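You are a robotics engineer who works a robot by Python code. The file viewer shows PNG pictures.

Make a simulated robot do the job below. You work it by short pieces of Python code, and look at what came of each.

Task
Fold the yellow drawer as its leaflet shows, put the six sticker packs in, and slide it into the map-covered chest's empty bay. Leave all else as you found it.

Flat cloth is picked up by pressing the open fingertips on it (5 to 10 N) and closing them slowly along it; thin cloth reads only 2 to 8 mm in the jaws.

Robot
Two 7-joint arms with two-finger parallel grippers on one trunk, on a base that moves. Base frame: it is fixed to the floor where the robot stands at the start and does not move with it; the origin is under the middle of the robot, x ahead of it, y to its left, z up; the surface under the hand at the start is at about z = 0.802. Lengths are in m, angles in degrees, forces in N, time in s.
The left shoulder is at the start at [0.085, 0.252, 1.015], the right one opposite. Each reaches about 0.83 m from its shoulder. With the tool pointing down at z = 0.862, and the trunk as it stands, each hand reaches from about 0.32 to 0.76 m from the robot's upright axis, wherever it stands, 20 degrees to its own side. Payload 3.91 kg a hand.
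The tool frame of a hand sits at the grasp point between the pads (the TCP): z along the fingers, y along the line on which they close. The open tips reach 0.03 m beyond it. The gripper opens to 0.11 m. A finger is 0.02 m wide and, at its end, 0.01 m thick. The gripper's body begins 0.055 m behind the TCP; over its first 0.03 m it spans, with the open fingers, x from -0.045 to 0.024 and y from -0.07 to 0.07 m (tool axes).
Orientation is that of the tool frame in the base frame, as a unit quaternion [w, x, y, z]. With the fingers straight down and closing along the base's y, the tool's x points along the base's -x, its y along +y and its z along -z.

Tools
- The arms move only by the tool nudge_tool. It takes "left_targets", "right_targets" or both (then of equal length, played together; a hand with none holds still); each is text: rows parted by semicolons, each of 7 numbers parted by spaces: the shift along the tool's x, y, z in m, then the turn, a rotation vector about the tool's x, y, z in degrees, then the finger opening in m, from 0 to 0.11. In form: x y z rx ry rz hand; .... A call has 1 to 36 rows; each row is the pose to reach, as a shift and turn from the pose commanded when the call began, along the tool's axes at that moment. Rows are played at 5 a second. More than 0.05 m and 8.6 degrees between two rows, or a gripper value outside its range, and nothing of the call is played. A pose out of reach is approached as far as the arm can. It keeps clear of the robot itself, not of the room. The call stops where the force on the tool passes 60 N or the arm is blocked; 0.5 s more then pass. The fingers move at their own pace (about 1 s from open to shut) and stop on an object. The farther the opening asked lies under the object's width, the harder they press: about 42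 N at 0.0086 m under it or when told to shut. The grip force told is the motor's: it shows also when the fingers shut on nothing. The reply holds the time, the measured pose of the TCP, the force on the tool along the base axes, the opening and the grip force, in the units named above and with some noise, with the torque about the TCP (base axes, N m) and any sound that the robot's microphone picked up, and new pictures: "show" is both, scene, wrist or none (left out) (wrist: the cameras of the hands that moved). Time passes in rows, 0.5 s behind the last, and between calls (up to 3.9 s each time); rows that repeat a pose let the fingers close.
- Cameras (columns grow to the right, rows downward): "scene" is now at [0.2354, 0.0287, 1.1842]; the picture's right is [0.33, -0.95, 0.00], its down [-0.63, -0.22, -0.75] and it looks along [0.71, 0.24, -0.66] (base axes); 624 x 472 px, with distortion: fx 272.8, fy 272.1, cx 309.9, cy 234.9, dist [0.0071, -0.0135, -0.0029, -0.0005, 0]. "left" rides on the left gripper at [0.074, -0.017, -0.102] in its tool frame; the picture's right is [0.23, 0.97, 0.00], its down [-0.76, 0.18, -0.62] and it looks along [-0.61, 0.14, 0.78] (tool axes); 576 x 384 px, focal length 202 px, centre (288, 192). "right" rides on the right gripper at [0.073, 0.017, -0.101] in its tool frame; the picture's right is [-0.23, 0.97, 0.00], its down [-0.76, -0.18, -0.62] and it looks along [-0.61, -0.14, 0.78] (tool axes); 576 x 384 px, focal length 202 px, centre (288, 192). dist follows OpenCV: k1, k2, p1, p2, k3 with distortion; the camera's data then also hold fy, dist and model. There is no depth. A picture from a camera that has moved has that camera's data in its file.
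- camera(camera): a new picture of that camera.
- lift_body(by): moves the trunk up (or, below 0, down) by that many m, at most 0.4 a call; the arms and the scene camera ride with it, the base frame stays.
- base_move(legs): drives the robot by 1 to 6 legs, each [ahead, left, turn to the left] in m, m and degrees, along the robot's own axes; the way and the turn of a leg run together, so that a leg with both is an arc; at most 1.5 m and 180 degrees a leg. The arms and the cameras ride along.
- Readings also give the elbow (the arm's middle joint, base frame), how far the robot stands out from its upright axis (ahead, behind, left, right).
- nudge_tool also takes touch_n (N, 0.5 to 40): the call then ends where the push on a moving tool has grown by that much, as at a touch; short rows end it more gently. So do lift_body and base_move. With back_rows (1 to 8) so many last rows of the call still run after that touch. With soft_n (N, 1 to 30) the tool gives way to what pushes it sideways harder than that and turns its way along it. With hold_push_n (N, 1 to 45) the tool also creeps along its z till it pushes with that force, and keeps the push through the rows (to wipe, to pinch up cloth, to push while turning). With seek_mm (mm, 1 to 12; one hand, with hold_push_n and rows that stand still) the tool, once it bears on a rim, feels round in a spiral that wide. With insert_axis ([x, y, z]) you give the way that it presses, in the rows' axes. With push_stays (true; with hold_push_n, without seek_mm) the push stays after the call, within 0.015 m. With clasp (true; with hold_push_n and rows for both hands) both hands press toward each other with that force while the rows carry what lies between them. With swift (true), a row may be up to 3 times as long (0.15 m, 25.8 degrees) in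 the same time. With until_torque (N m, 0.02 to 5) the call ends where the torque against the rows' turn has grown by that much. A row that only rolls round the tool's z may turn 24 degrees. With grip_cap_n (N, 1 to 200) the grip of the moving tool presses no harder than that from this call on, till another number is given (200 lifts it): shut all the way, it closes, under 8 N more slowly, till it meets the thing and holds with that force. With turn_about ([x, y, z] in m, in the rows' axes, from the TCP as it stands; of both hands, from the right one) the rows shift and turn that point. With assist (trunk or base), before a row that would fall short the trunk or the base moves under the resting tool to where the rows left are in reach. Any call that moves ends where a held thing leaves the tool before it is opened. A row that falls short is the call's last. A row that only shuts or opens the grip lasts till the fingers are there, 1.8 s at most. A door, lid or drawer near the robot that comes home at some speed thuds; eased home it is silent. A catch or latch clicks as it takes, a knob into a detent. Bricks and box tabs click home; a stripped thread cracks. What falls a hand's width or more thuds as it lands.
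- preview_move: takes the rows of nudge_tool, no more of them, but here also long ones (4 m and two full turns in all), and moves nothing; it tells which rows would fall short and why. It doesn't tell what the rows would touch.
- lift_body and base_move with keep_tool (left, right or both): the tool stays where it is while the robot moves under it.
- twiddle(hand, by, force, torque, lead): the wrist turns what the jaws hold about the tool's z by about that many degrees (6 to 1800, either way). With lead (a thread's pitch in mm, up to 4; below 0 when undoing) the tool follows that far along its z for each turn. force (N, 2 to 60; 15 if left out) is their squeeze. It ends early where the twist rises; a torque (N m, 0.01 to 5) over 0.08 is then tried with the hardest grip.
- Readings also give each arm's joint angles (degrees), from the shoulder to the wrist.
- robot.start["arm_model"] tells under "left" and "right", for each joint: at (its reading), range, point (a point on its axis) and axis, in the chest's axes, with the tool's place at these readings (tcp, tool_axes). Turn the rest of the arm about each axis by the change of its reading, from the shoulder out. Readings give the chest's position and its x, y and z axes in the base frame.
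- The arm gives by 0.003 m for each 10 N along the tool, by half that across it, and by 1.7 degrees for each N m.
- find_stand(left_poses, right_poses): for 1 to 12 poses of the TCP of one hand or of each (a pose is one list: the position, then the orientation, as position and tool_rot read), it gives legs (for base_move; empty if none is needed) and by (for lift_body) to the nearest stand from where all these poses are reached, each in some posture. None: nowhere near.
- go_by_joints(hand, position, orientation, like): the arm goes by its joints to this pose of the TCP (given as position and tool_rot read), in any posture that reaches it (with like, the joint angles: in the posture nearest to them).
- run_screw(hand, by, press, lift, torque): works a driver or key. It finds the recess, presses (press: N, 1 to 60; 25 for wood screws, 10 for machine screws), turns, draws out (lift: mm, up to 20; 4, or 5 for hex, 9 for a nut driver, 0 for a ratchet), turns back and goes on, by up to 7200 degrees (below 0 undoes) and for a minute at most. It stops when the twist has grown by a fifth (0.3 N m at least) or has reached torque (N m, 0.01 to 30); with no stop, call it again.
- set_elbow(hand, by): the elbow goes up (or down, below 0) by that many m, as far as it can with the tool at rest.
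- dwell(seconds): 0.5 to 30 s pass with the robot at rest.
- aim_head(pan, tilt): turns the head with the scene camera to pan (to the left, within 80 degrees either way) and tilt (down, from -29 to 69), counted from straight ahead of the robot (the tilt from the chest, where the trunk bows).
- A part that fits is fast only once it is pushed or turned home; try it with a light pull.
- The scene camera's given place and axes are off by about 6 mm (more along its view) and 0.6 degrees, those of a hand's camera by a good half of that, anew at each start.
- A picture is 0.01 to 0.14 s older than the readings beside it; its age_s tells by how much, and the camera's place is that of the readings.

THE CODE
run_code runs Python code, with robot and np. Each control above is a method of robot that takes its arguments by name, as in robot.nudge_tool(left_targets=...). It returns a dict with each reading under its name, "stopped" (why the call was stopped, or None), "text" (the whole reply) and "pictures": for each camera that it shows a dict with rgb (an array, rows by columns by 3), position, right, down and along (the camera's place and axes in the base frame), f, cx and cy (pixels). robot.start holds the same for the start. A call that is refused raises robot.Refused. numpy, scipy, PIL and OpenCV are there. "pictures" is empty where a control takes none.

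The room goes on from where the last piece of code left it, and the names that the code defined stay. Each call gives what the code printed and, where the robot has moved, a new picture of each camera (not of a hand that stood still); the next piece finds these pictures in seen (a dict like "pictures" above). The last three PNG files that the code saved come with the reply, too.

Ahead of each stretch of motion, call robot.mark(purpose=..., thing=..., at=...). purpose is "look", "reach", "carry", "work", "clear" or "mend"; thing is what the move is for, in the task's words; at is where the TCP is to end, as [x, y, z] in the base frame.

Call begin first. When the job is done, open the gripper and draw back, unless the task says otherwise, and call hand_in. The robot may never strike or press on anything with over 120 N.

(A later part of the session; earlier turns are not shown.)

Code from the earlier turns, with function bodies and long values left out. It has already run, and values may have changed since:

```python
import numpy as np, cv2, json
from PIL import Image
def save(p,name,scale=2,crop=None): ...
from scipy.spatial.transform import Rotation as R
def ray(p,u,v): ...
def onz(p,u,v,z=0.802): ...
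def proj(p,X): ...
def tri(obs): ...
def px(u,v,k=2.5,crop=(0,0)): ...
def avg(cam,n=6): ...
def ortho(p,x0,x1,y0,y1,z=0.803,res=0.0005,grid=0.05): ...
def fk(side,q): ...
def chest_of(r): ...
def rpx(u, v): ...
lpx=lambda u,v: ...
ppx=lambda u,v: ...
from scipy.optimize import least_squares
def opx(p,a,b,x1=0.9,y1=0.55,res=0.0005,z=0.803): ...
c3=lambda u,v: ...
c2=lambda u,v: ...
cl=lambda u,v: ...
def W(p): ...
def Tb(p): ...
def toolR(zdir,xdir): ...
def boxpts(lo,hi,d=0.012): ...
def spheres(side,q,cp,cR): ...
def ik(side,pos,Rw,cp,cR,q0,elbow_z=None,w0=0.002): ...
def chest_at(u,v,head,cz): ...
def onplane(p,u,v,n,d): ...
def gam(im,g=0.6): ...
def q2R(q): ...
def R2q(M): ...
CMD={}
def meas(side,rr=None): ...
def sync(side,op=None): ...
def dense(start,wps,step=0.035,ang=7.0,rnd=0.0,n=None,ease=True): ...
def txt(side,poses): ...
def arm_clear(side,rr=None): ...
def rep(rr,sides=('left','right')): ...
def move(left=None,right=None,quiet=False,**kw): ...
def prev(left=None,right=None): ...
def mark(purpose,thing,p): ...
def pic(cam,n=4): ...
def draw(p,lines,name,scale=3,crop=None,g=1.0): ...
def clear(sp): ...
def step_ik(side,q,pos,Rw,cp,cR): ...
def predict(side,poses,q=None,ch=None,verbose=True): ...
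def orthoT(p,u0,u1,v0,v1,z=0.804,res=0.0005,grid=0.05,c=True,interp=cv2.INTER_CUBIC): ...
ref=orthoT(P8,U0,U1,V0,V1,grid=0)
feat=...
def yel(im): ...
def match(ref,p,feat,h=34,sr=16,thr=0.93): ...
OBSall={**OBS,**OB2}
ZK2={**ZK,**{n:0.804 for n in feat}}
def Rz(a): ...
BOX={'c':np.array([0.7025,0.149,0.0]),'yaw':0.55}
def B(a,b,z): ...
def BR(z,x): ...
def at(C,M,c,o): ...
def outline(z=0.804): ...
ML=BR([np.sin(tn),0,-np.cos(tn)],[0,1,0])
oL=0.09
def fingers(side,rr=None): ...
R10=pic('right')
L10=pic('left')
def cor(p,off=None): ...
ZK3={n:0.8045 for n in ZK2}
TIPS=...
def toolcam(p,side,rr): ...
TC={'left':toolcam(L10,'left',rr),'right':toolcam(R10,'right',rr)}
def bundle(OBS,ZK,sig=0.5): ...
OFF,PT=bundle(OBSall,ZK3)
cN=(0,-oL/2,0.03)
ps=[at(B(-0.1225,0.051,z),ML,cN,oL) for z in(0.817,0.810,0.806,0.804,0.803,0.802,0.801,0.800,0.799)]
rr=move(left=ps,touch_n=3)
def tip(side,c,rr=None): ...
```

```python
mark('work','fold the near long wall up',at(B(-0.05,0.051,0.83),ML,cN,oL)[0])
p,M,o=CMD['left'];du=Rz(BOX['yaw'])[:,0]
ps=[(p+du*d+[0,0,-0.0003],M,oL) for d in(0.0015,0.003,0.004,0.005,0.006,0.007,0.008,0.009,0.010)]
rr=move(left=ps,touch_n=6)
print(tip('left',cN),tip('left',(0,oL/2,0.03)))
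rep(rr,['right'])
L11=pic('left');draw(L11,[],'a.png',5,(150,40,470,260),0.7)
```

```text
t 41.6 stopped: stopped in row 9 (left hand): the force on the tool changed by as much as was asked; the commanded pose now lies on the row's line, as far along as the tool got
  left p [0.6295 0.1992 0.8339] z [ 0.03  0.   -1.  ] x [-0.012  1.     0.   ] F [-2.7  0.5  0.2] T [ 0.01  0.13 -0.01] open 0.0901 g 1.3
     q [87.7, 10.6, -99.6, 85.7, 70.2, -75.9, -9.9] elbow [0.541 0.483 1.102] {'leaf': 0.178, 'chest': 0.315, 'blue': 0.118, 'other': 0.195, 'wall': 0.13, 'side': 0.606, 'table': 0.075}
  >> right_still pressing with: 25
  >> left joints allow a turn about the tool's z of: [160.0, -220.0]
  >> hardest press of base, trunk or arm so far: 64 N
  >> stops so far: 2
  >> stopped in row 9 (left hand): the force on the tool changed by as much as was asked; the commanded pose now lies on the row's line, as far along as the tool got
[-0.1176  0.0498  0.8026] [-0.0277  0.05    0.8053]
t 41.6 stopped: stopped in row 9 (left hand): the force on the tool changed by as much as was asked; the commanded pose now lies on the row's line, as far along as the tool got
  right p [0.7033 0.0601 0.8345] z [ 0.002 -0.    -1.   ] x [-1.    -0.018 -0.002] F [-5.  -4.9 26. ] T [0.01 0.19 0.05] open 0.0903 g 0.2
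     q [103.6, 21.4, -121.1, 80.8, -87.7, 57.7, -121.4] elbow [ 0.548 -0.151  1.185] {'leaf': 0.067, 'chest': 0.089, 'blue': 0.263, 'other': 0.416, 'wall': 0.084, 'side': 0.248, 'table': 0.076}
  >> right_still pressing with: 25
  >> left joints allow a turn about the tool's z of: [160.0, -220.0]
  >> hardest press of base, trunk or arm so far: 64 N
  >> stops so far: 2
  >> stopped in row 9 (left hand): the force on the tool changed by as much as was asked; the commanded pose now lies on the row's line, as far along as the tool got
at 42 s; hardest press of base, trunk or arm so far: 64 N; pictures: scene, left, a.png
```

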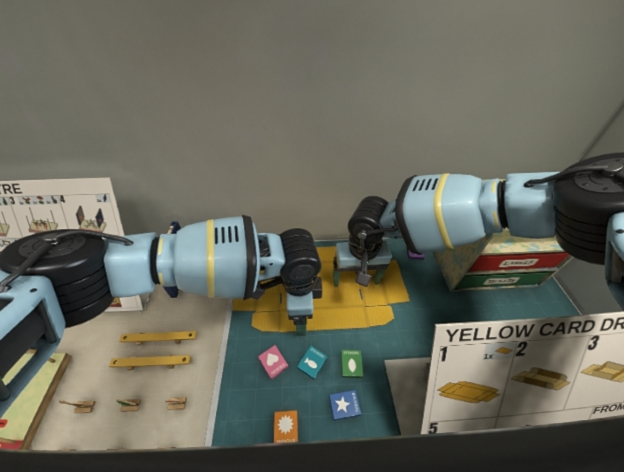

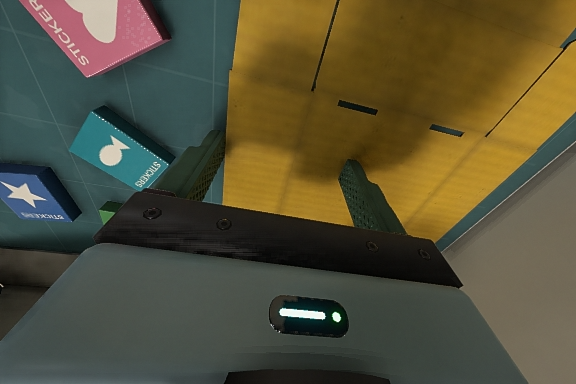

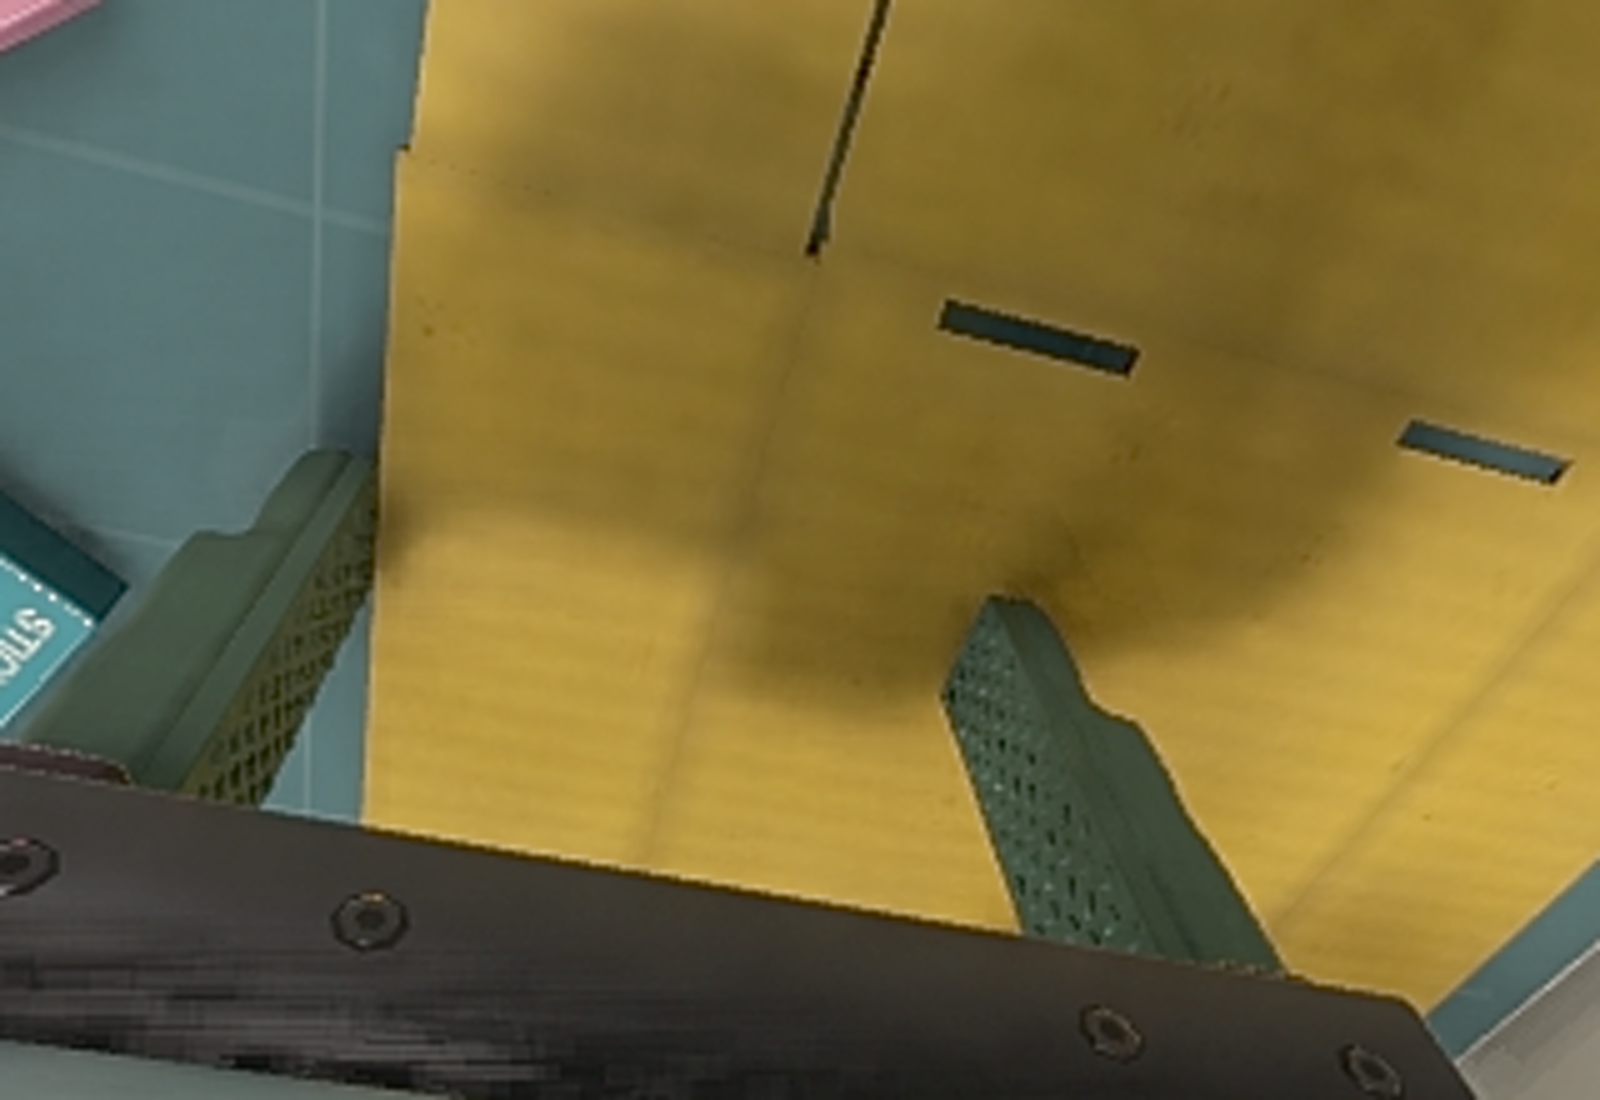

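```python
pA,MA,_=CMD['left'];Lw=0.0515
def arc(th,pre): return pA+du*(Lw*(1-np.cos(np.radians(th)))+pre)+np.array([0,0,Lw*np.sin(np.radians(th))])
ps=[(arc(th,pre),MA,oL) for th,pre in[(0,.0012),(1.5,.0014),(5,.0015),(10,.0016),(16,.0018),(22,.002),(28,.0022),(32,.0023)]]
rr=move(left=ps)
print(tip('left',cN));rep(rr,['right'])
L12=pic('left');draw(L12,[],'a.png',3,None,0.7)
```

```text
t 44.2 stopped: None
  left p [0.6421 0.1981 0.8602] z [ 0.034 -0.001 -0.999] x [-0.013  1.    -0.002] F [-0.3 -0.2 -0.1] T [-0.   -0.02  0.02] open 0.0901 g 0.1
     q [89.9, 10.9, -97.5, 86.0, 72.2, -78.1, -11.1] elbow [0.547 0.485 1.121] {'leaf': 0.182, 'chest': 0.314, 'blue': 0.12, 'other': 0.198, 'wall': 0.119, 'side': 0.605, 'table': 0.101}
  >> right_still pressing with: 25
  >> left joints allow a turn about the tool's z of: [160.0, -220.0]
  >> hardest press of base, trunk or arm so far: 64 N
  >> stops so far: 2
[-0.1049  0.0485  0.8287]
t 44.2 stopped: None
  right p [0.7034 0.0601 0.8345] z [ 0.002 -0.    -1.   ] x [-1.    -0.018 -0.002] F [-5.4 -5.9 25.4] T [0.02 0.2  0.01] open 0.0903 g 0.1
     q [103.6, 21.4, -121.1, 80.8, -87.7, 57.7, -121.4] elbow [ 0.548 -0.151  1.185] {'leaf': 0.067, 'chest': 0.089, 'blue': 0.263, 'other': 0.416, 'wall': 0.084, 'side': 0.248, 'table': 0.076}
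  >> right_still pressing with: 25
  >> left joints allow a turn about the tool's z of: [160.0, -220.0]
  >> hardest press of base, trunk or arm so far: 64 N
  >> stops so far: 2
at 44 s; hardest press of base, trunk or arm so far: 64 N; pictures: scene, left, a.png
```

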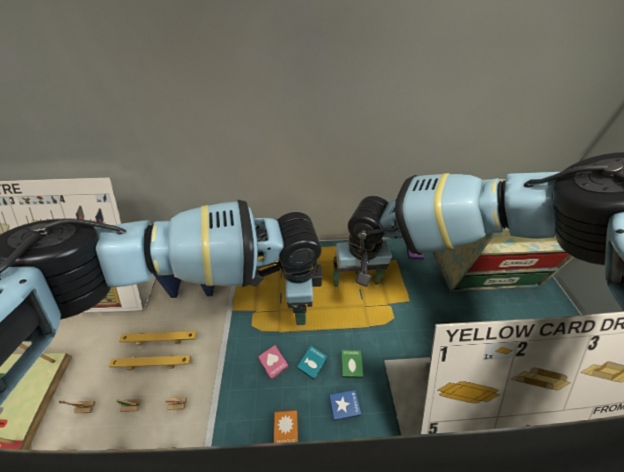

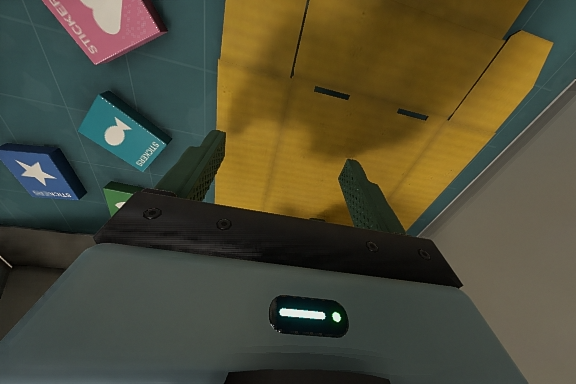

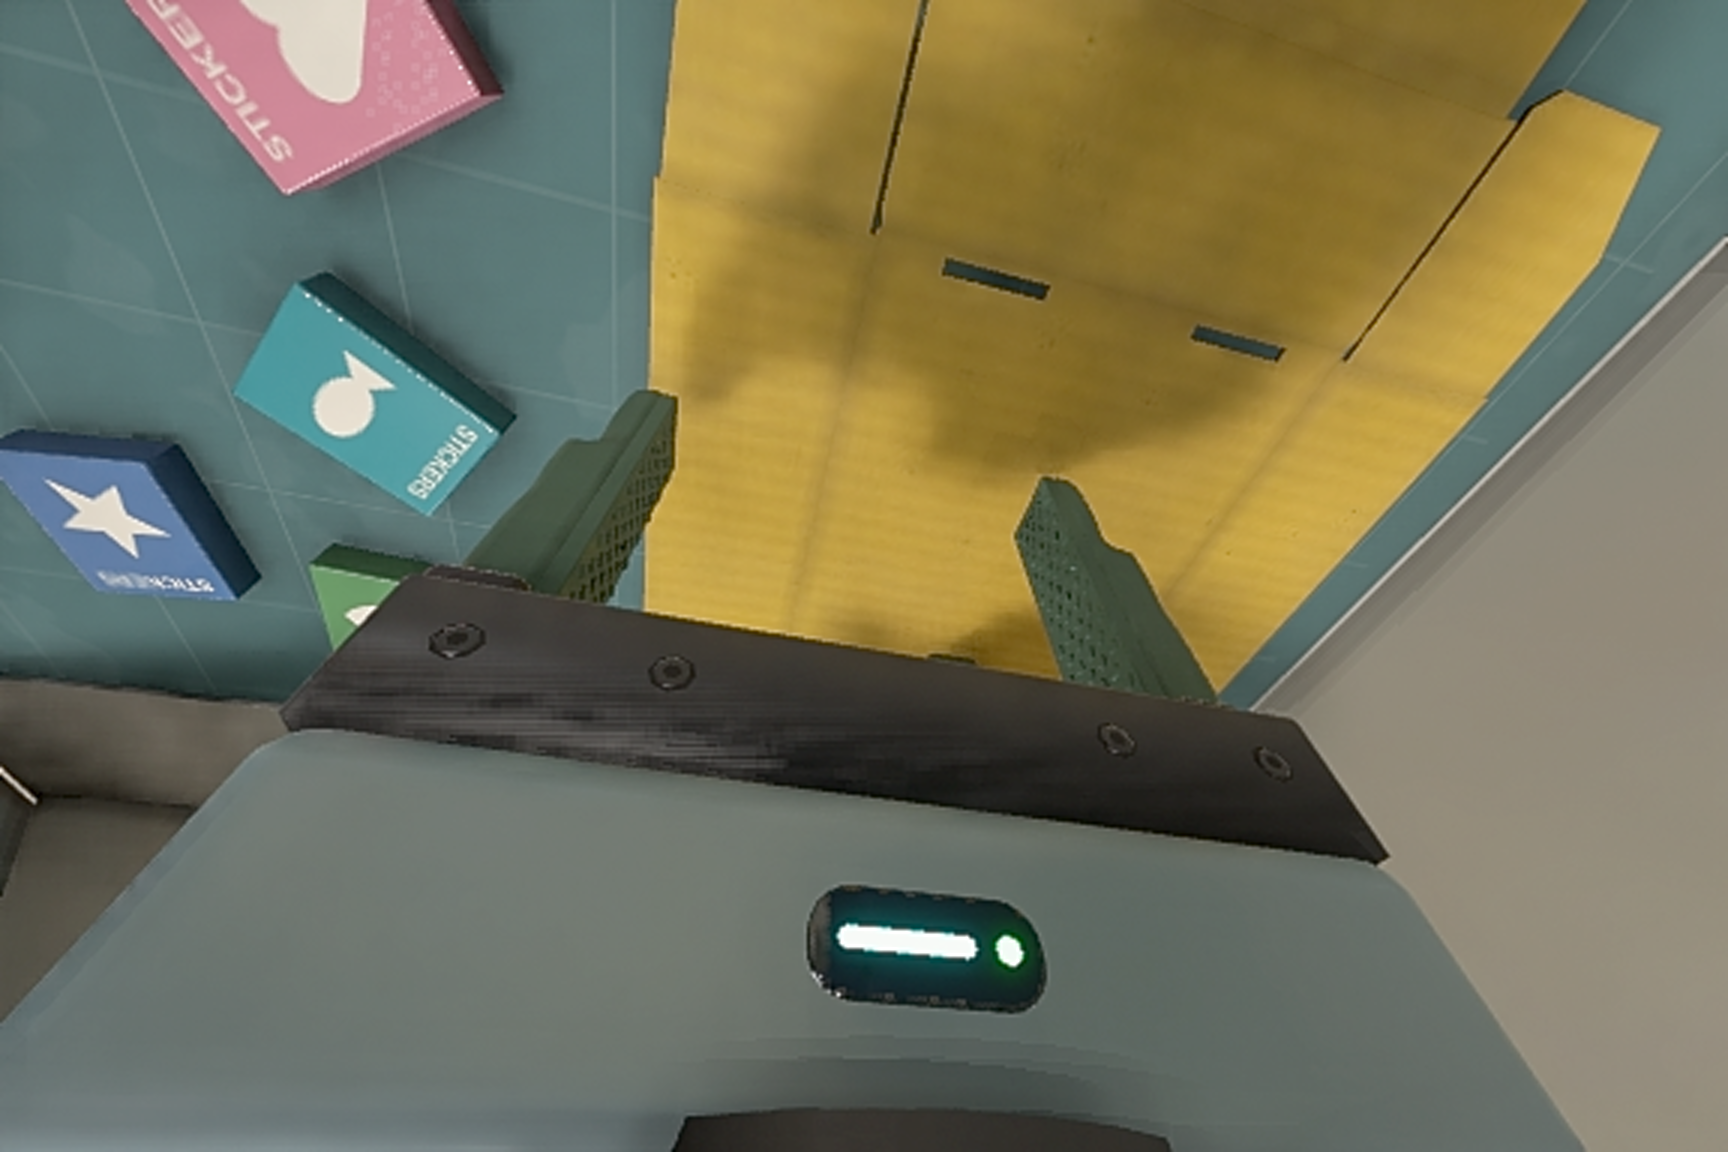

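```python
def Bi(p): return Rz(BOX['yaw']).T@(np.array(p)-BOX['c'])
def bz(p,uv,z=0.8045): return Bi(Tb(onz(cor(p),*uv,z)))
z5=lambda u,v: px(u,v,5,(150,40)); z3=lambda u,v: px(u,v,3)
print('L10 corner',bz(L10,z5(487,150)),'slit',bz(L10,z5(838,238)),bz(L10,z5(1595,440)))
print('L11 corner',bz(L11,z5(398,151)),'slit',bz(L11,z5(812,252)))
print('L12 corner',bz(L12,z3(654,177)),'slit',bz(L12,z3(875,232)),bz(L12,z3(1345,360)))
R12=pic('right')
save(gam(L11['rgb'],.6),'a.png',14,(195,115,255,185))
Image.fromarray(np.concatenate([orthoT(L12,0.57,0.84,0.0,0.38,z=0.8045,res=0.0004,grid=0.02),orthoT(R12,0.57,0.84,-0.08,0.30,z=0.8045,res=0.0004,grid=0.02)],1)).save('b.png')
```

```text
L10 corner [-0.1186  0.0986  0.8045] slit [-0.0679  0.0992  0.8045] [0.0678 0.0993 0.8045]
L11 corner [-0.1182  0.0991  0.8045] slit [-0.0676  0.0999  0.8045]
L12 corner [-0.1188  0.0987  0.8045] slit [-0.0675  0.0996  0.8045] [0.069  0.0996 0.8045]
at 44 s; hardest press of base, trunk or arm so far: 64 N; pictures: a.png, b.png
```

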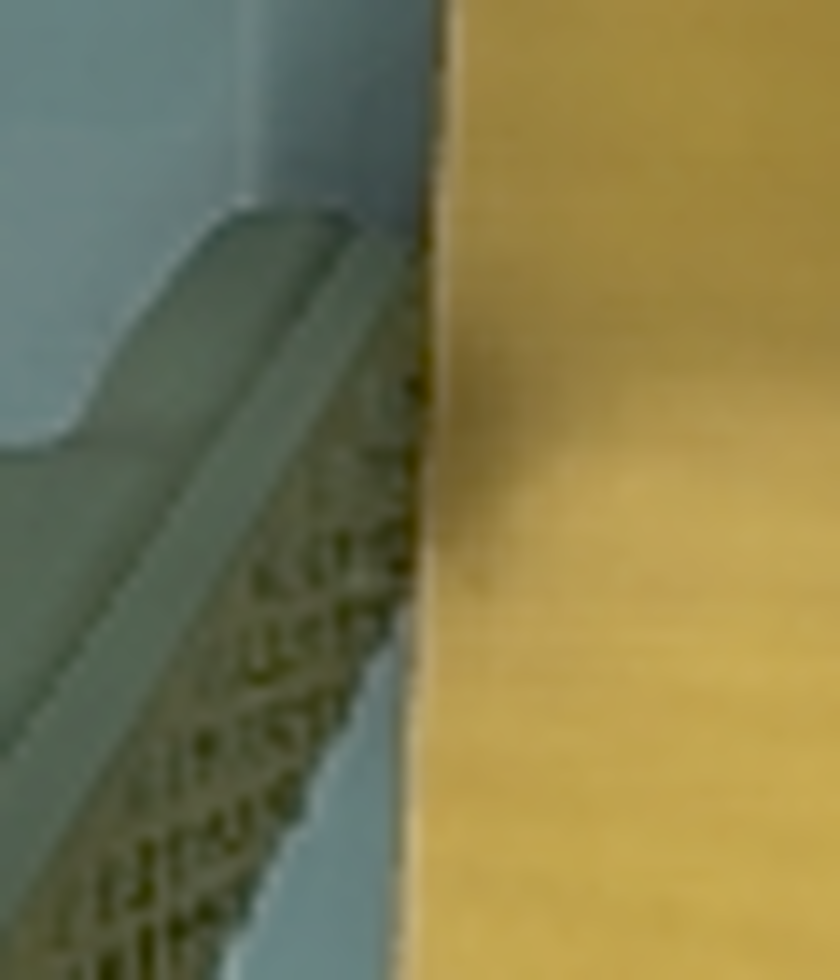

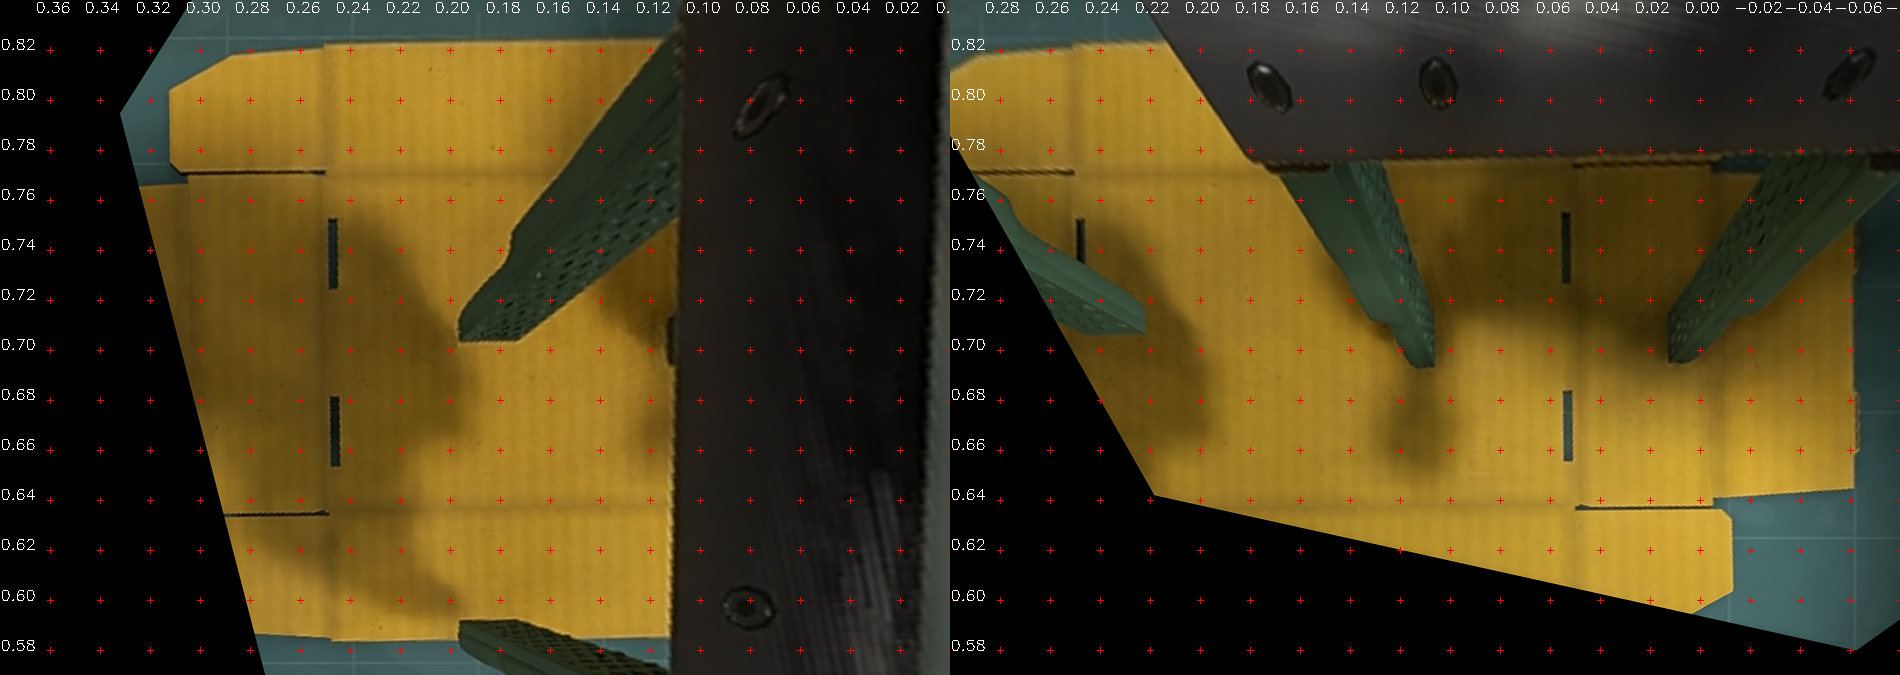

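```python
oL=0.104;cN=(0,-oL/2,0.03);tn=np.radians(1.6);ML=BR([np.sin(tn),0,-np.cos(tn)],[0,1,0])
sync('left',0.09)
mark('mend','near long wall: finger back to its edge',at(B(-0.1235,0.048,0.803),ML,cN,oL)[0])
ps=[at(B(-0.1235,0.048,z),ML,cN,oL) for z in(0.822,0.812,0.806,0.804,0.803,0.802,0.801,0.800,0.799)]
rr=move(left=ps,touch_n=4)
print(tip('left',cN),tip('left',(0,oL/2,0.03)))
mark('work','fold the near long wall up',at(B(-0.05,0.048,0.83),ML,cN,oL)[0])
p,M,o=CMD['left']
rr=move(left=[(p+[0,0,-0.0005],M,0.0)]*3,grip_cap_n=5)
o=rr['left_opening'];print(tip('left',(0,-o/2,0.03)),tip('left',(0,o/2,0.03)));rep(rr,['right'])
L13=pic('left');draw(L13,[],'a.png',5,(150,40,470,260),0.7)
```

```text
t 47.0 stopped: stopped in row 9 (left hand): the force on the tool changed by as much as was asked; the commanded pose now lies on the row's line, as far along as the tool got
  left p [0.6299 0.1983 0.8333] z [ 0.028  0.002 -1.   ] x [-0.014  1.     0.001] F [-0.8  0.1 -0.1] T [-0.01  0.01  0.02] open 0.1039 g 0.0
     q [87.2, 10.5, -98.8, 85.4, 69.9, -76.5, -10.2] elbow [0.541 0.482 1.105] {'leaf': 0.178, 'chest': 0.314, 'blue': 0.118, 'other': 0.195, 'wall': 0.129, 'side': 0.605, 'table': 0.075}
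  >> right_still pressing with: 25
  >> left joints allow a turn about the tool's z of: [160.0, -220.0]
  >> hardest press of base, trunk or arm so far: 64 N
  >> stops so far: 2
  >> stopped in row 9 (left hand): the force on the tool changed by as much as was asked; the commanded pose now lies on the row's line, as far along as the tool got
[-0.1242  0.0488  0.8018] [-0.0203  0.0493  0.8048]
t 52.5 stopped: None
  left p [0.6281 0.2    0.8335] z [ 0.016  0.004 -1.   ] x [-0.006  1.     0.004] F [-7.3  2.6  1.1] T [ 0.01  0.16 -0.06] open 0.0842 g 3.9
     q [87.0, 10.5, -98.7, 85.2, 70.4, -76.7, -11.0] elbow [0.542 0.486 1.102] {'leaf': 0.179, 'chest': 0.314, 'blue': 0.117, 'other': 0.195, 'wall': 0.13, 'side': 0.606, 'table': 0.075}
  >> left_mean force: [-7.04, 0.82, 1.62]
  >> right_mean force: [-2.87, -4.28, 23.88]
  >> right_still pressing with: 25
  >> left joints allow a turn about the tool's z of: [160.0, -220.0]
  >> hardest press of base, trunk or arm so far: 64 N
  >> stops so far: 2
[-0.1166  0.051   0.8028] [-0.0324  0.0506  0.8042]
t 52.5 stopped: None
  right p [0.7037 0.0604 0.8345] z [ 0.008 -0.    -1.   ] x [-1.    -0.014 -0.008] F [-3.5 -3.9 24.7] T [ 0.02  0.14 -0.08] open 0.0903 g 0.0
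     q [103.6, 21.3, -121.1, 80.7, -87.8, 57.6, -121.2] elbow [ 0.546 -0.149  1.183] {'leaf': 0.067, 'chest': 0.09, 'blue': 0.263, 'other': 0.416, 'wall': 0.084, 'side': 0.248, 'table': 0.076}
  >> left_mean force: [-7.04, 0.82, 1.62]
  >> right_mean force: [-2.87, -4.28, 23.88]
  >> right_still pressing with: 25
  >> left joints allow a turn about the tool's z of: [160.0, -220.0]
  >> hardest press of base, trunk or arm so far: 64 N
  >> stops so far: 2
at 53 s; hardest press of base, trunk or arm so far: 64 N; pictures: scene, left, a.png
```

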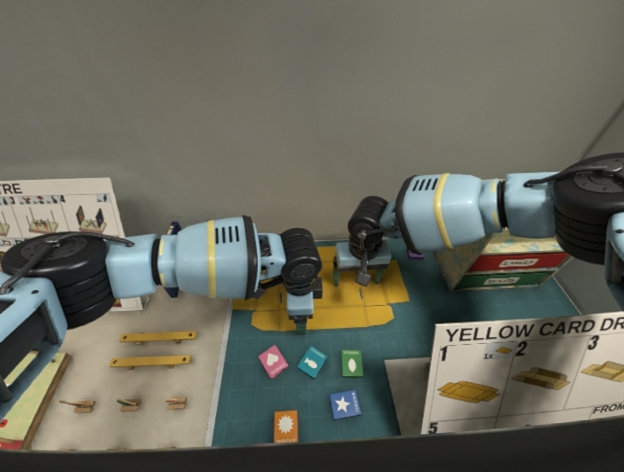

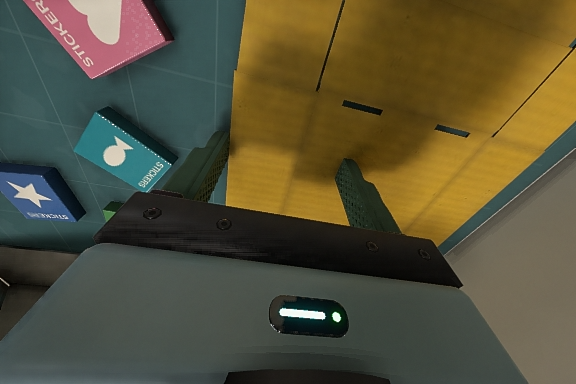

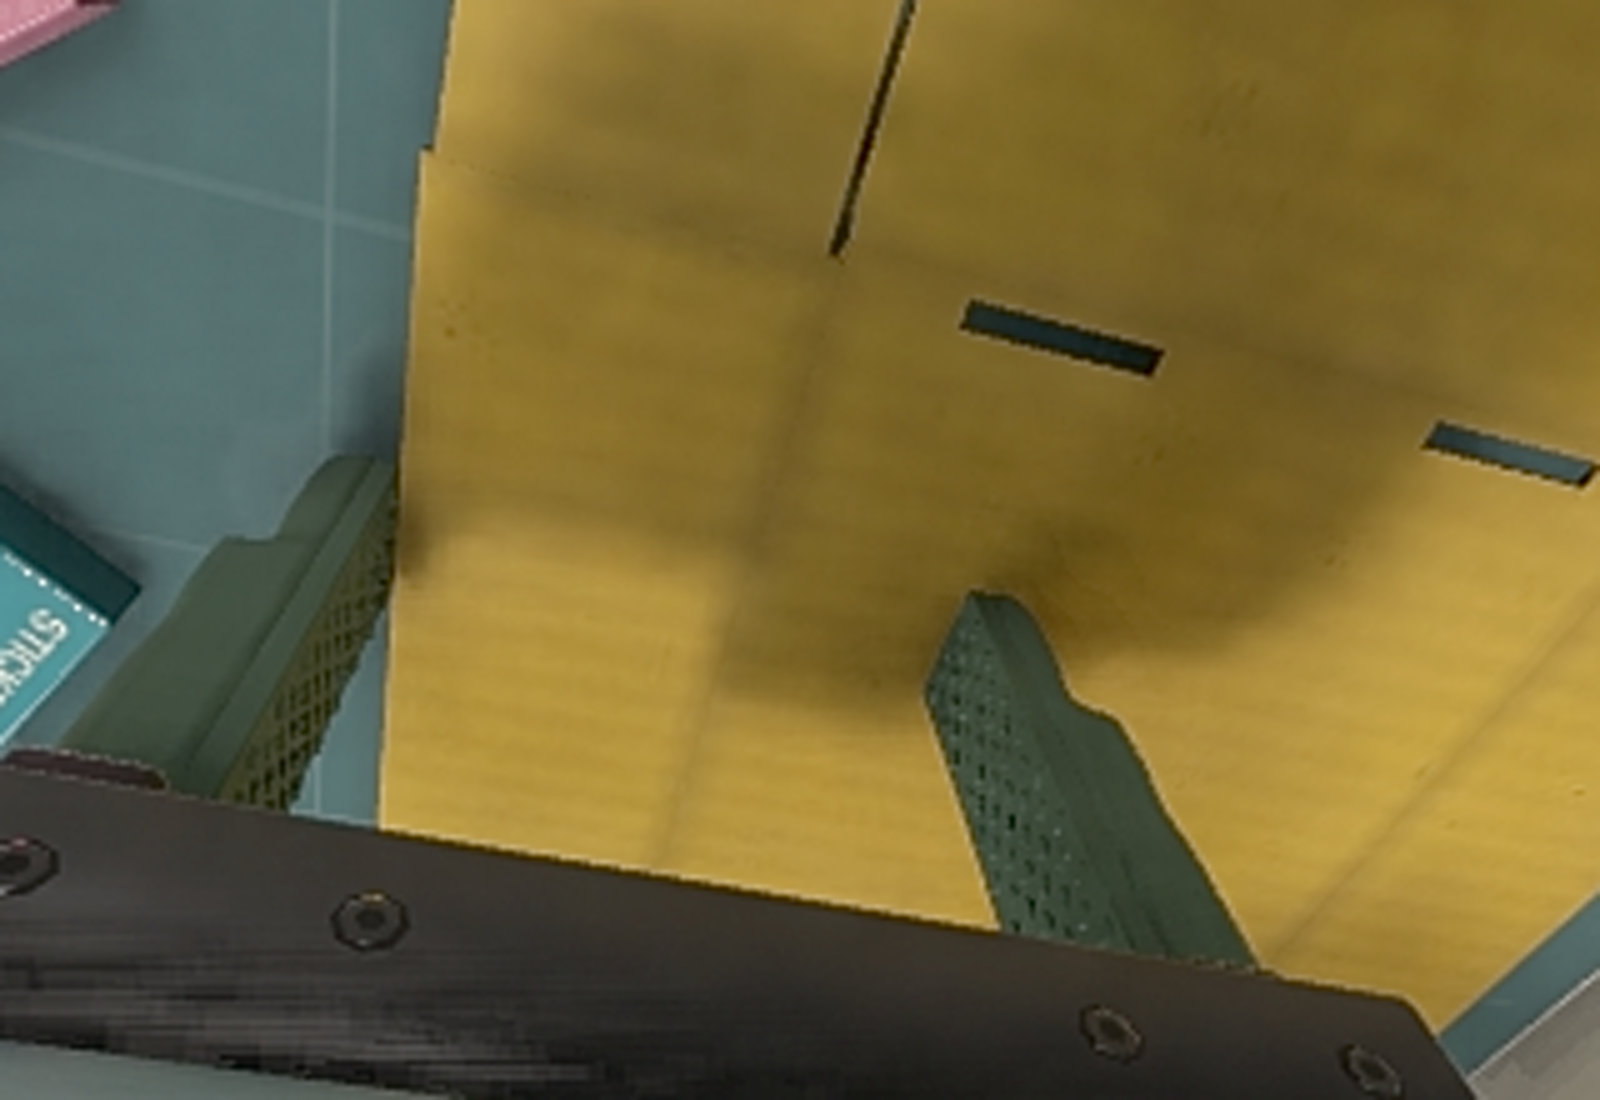

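```python
p,M,o=CMD['left']
rr=move(left=[(p+[0,0,dz],M,0.0) for dz in(0.001,0.002,0.003,0.004,0.005,0.005)])
o=rr['left_opening'];print(tip('left',(0,-o/2,0.03)),tip('left',(0,o/2,0.03)))
L14=pic('left');draw(L14,[],'a.png',5,(150,40,470,260),0.7)
```

```text
t 56.1 stopped: None
  left p [0.6295 0.1986 0.8379] z [ 0.022  0.009 -1.   ] x [-0.006  1.     0.009] F [-7.6  0.7 -0.3] T [-0.01  0.18 -0.03] open 0.0794 g 2.8
     q [87.4, 10.6, -98.6, 86.0, 70.3, -77.3, -10.4] elbow [0.541 0.485 1.104] {'leaf': 0.176, 'chest': 0.314, 'blue': 0.12, 'other': 0.195, 'wall': 0.131, 'side': 0.605, 'table': 0.079}
  >> right_still pressing with: 25
  >> left joints allow a turn about the tool's z of: [160.0, -220.0]
  >> hardest press of base, trunk or arm so far: 64 N
  >> stops so far: 2
[-0.1126  0.0497  0.8071] [-0.0332  0.0494  0.8088]
at 56 s; hardest press of base, trunk or arm so far: 64 N; pictures: scene, left, a.png
```

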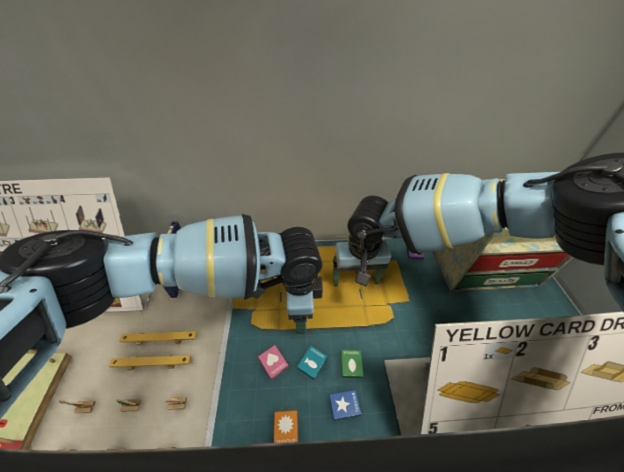

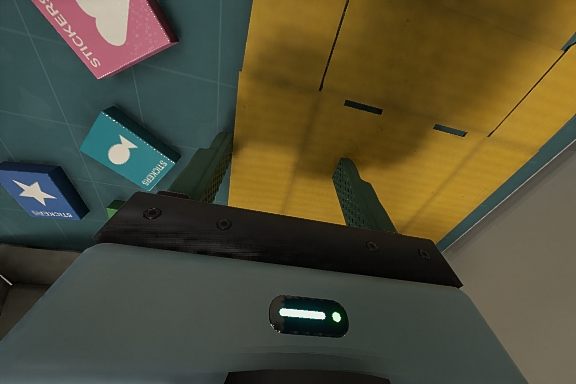

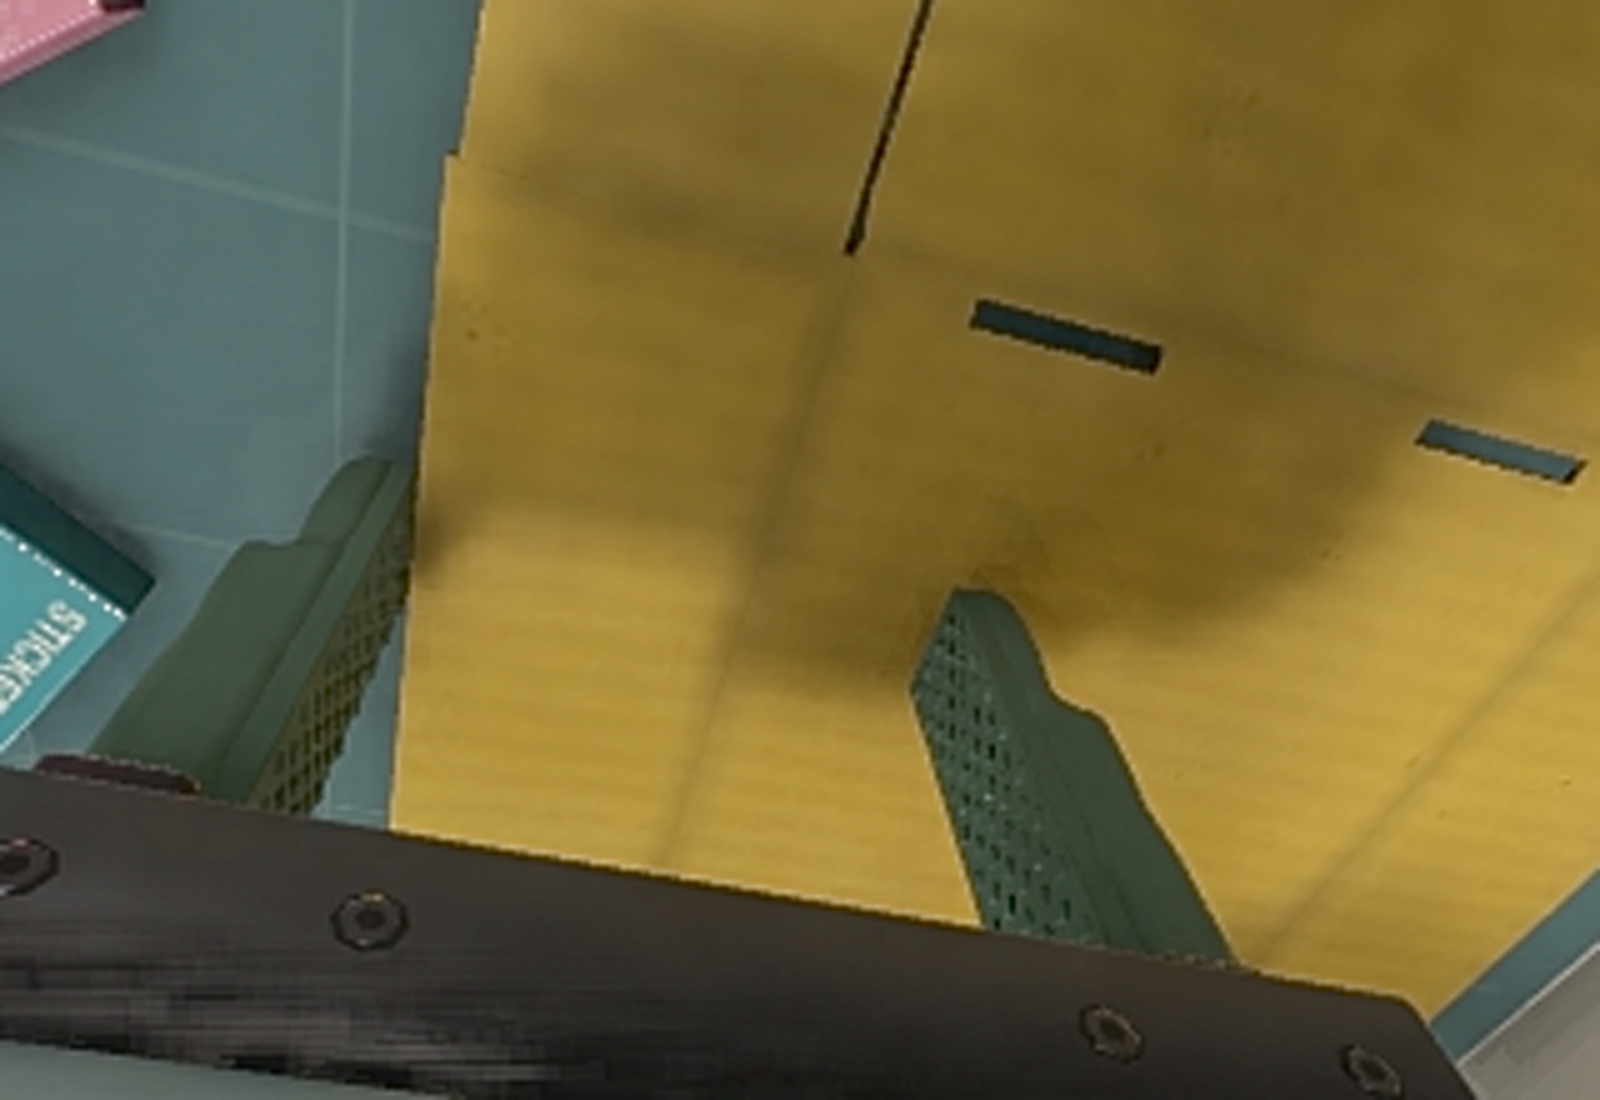

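```python
p,M,o=CMD['left'];th0=np.radians(5)
def arc(th): th=np.radians(th);return p+du*Lw*(np.cos(th0)-np.cos(th))+np.array([0,0,Lw*(np.sin(th)-np.sin(th0))])
ps=[(arc(th),M,0.0) for th in(9,15,22,29,36,42,47)]
hN=-0.064
def push(a,h,o=0.07): return at(B(a,0.049,0.8035+h),ML,(0,-o/2,0.03),o)
ps+=[push(hN-0.024,0.037),push(hN-0.014,0.036),push(hN-0.004,0.035),push(hN+0.004,0.034),push(hN+0.008,0.034),push(hN+0.008,0.034)]
print([Bi(x[0]).round(4) for x in ps])
rr=move(left=ps)
o=rr['left_opening'];print(tip('left',(0,-o/2,0.03)),tip('left',(0,o/2,0.03)))
L15=pic('left');R15=pic('right');draw(L15,[],'a.png',3,None,0.7);draw(R15,[],'b.png',3,None,0.7)
```

```text
[array([-0.0727,  0.049 ,  0.8414]), array([-0.0715,  0.049 ,  0.8466]), array([-0.0695,  0.049 ,  0.8526]), array([-0.0668,  0.049 ,  0.8583]), array([-0.0635,  0.049 ,  0.8636]), array([-0.0601,  0.049 ,  0.8678]), array([-0.0569,  0.049 ,  0.871 ]), array([-0.0539,  0.049 ,  0.8715]), array([-0.0439,  0.049 ,  0.8705]), array([-0.0339,  0.049 ,  0.8695]), array([-0.0259,  0.049 ,  0.8685]), array([-0.0219,  0.049 ,  0.8685]), array([-0.0219,  0.049 ,  0.8685])]
t 61.5 stopped: None
  left p [0.6828 0.1992 0.8687] z [ 0.021  0.001 -1.   ] x [-0.     1.     0.001] F [-2.4 -0.3 -1. ] T [-0.03  0.07 -0.03] open 0.0705 g 0.7
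     q [90.2, 8.3, -94.6, 75.9, 74.5, -79.2, -20.1] elbow [0.548 0.469 1.119] {'leaf': 0.213, 'chest': 0.314, 'blue': 0.112, 'other': 0.201, 'wall': 0.077, 'side': 0.606, 'table': 0.11}
  >> right_still pressing with: 25
  >> left joints allow a turn about the tool's z of: [150.0, -170.0]
  >> hardest press of base, trunk or arm so far: 64 N
  >> stops so far: 2
[-0.0549  0.0497  0.838 ] [0.0156 0.0491 0.8395]
at 62 s; hardest press of base, trunk or arm so far: 64 N; pictures: scene, left, a.png, b.png
```

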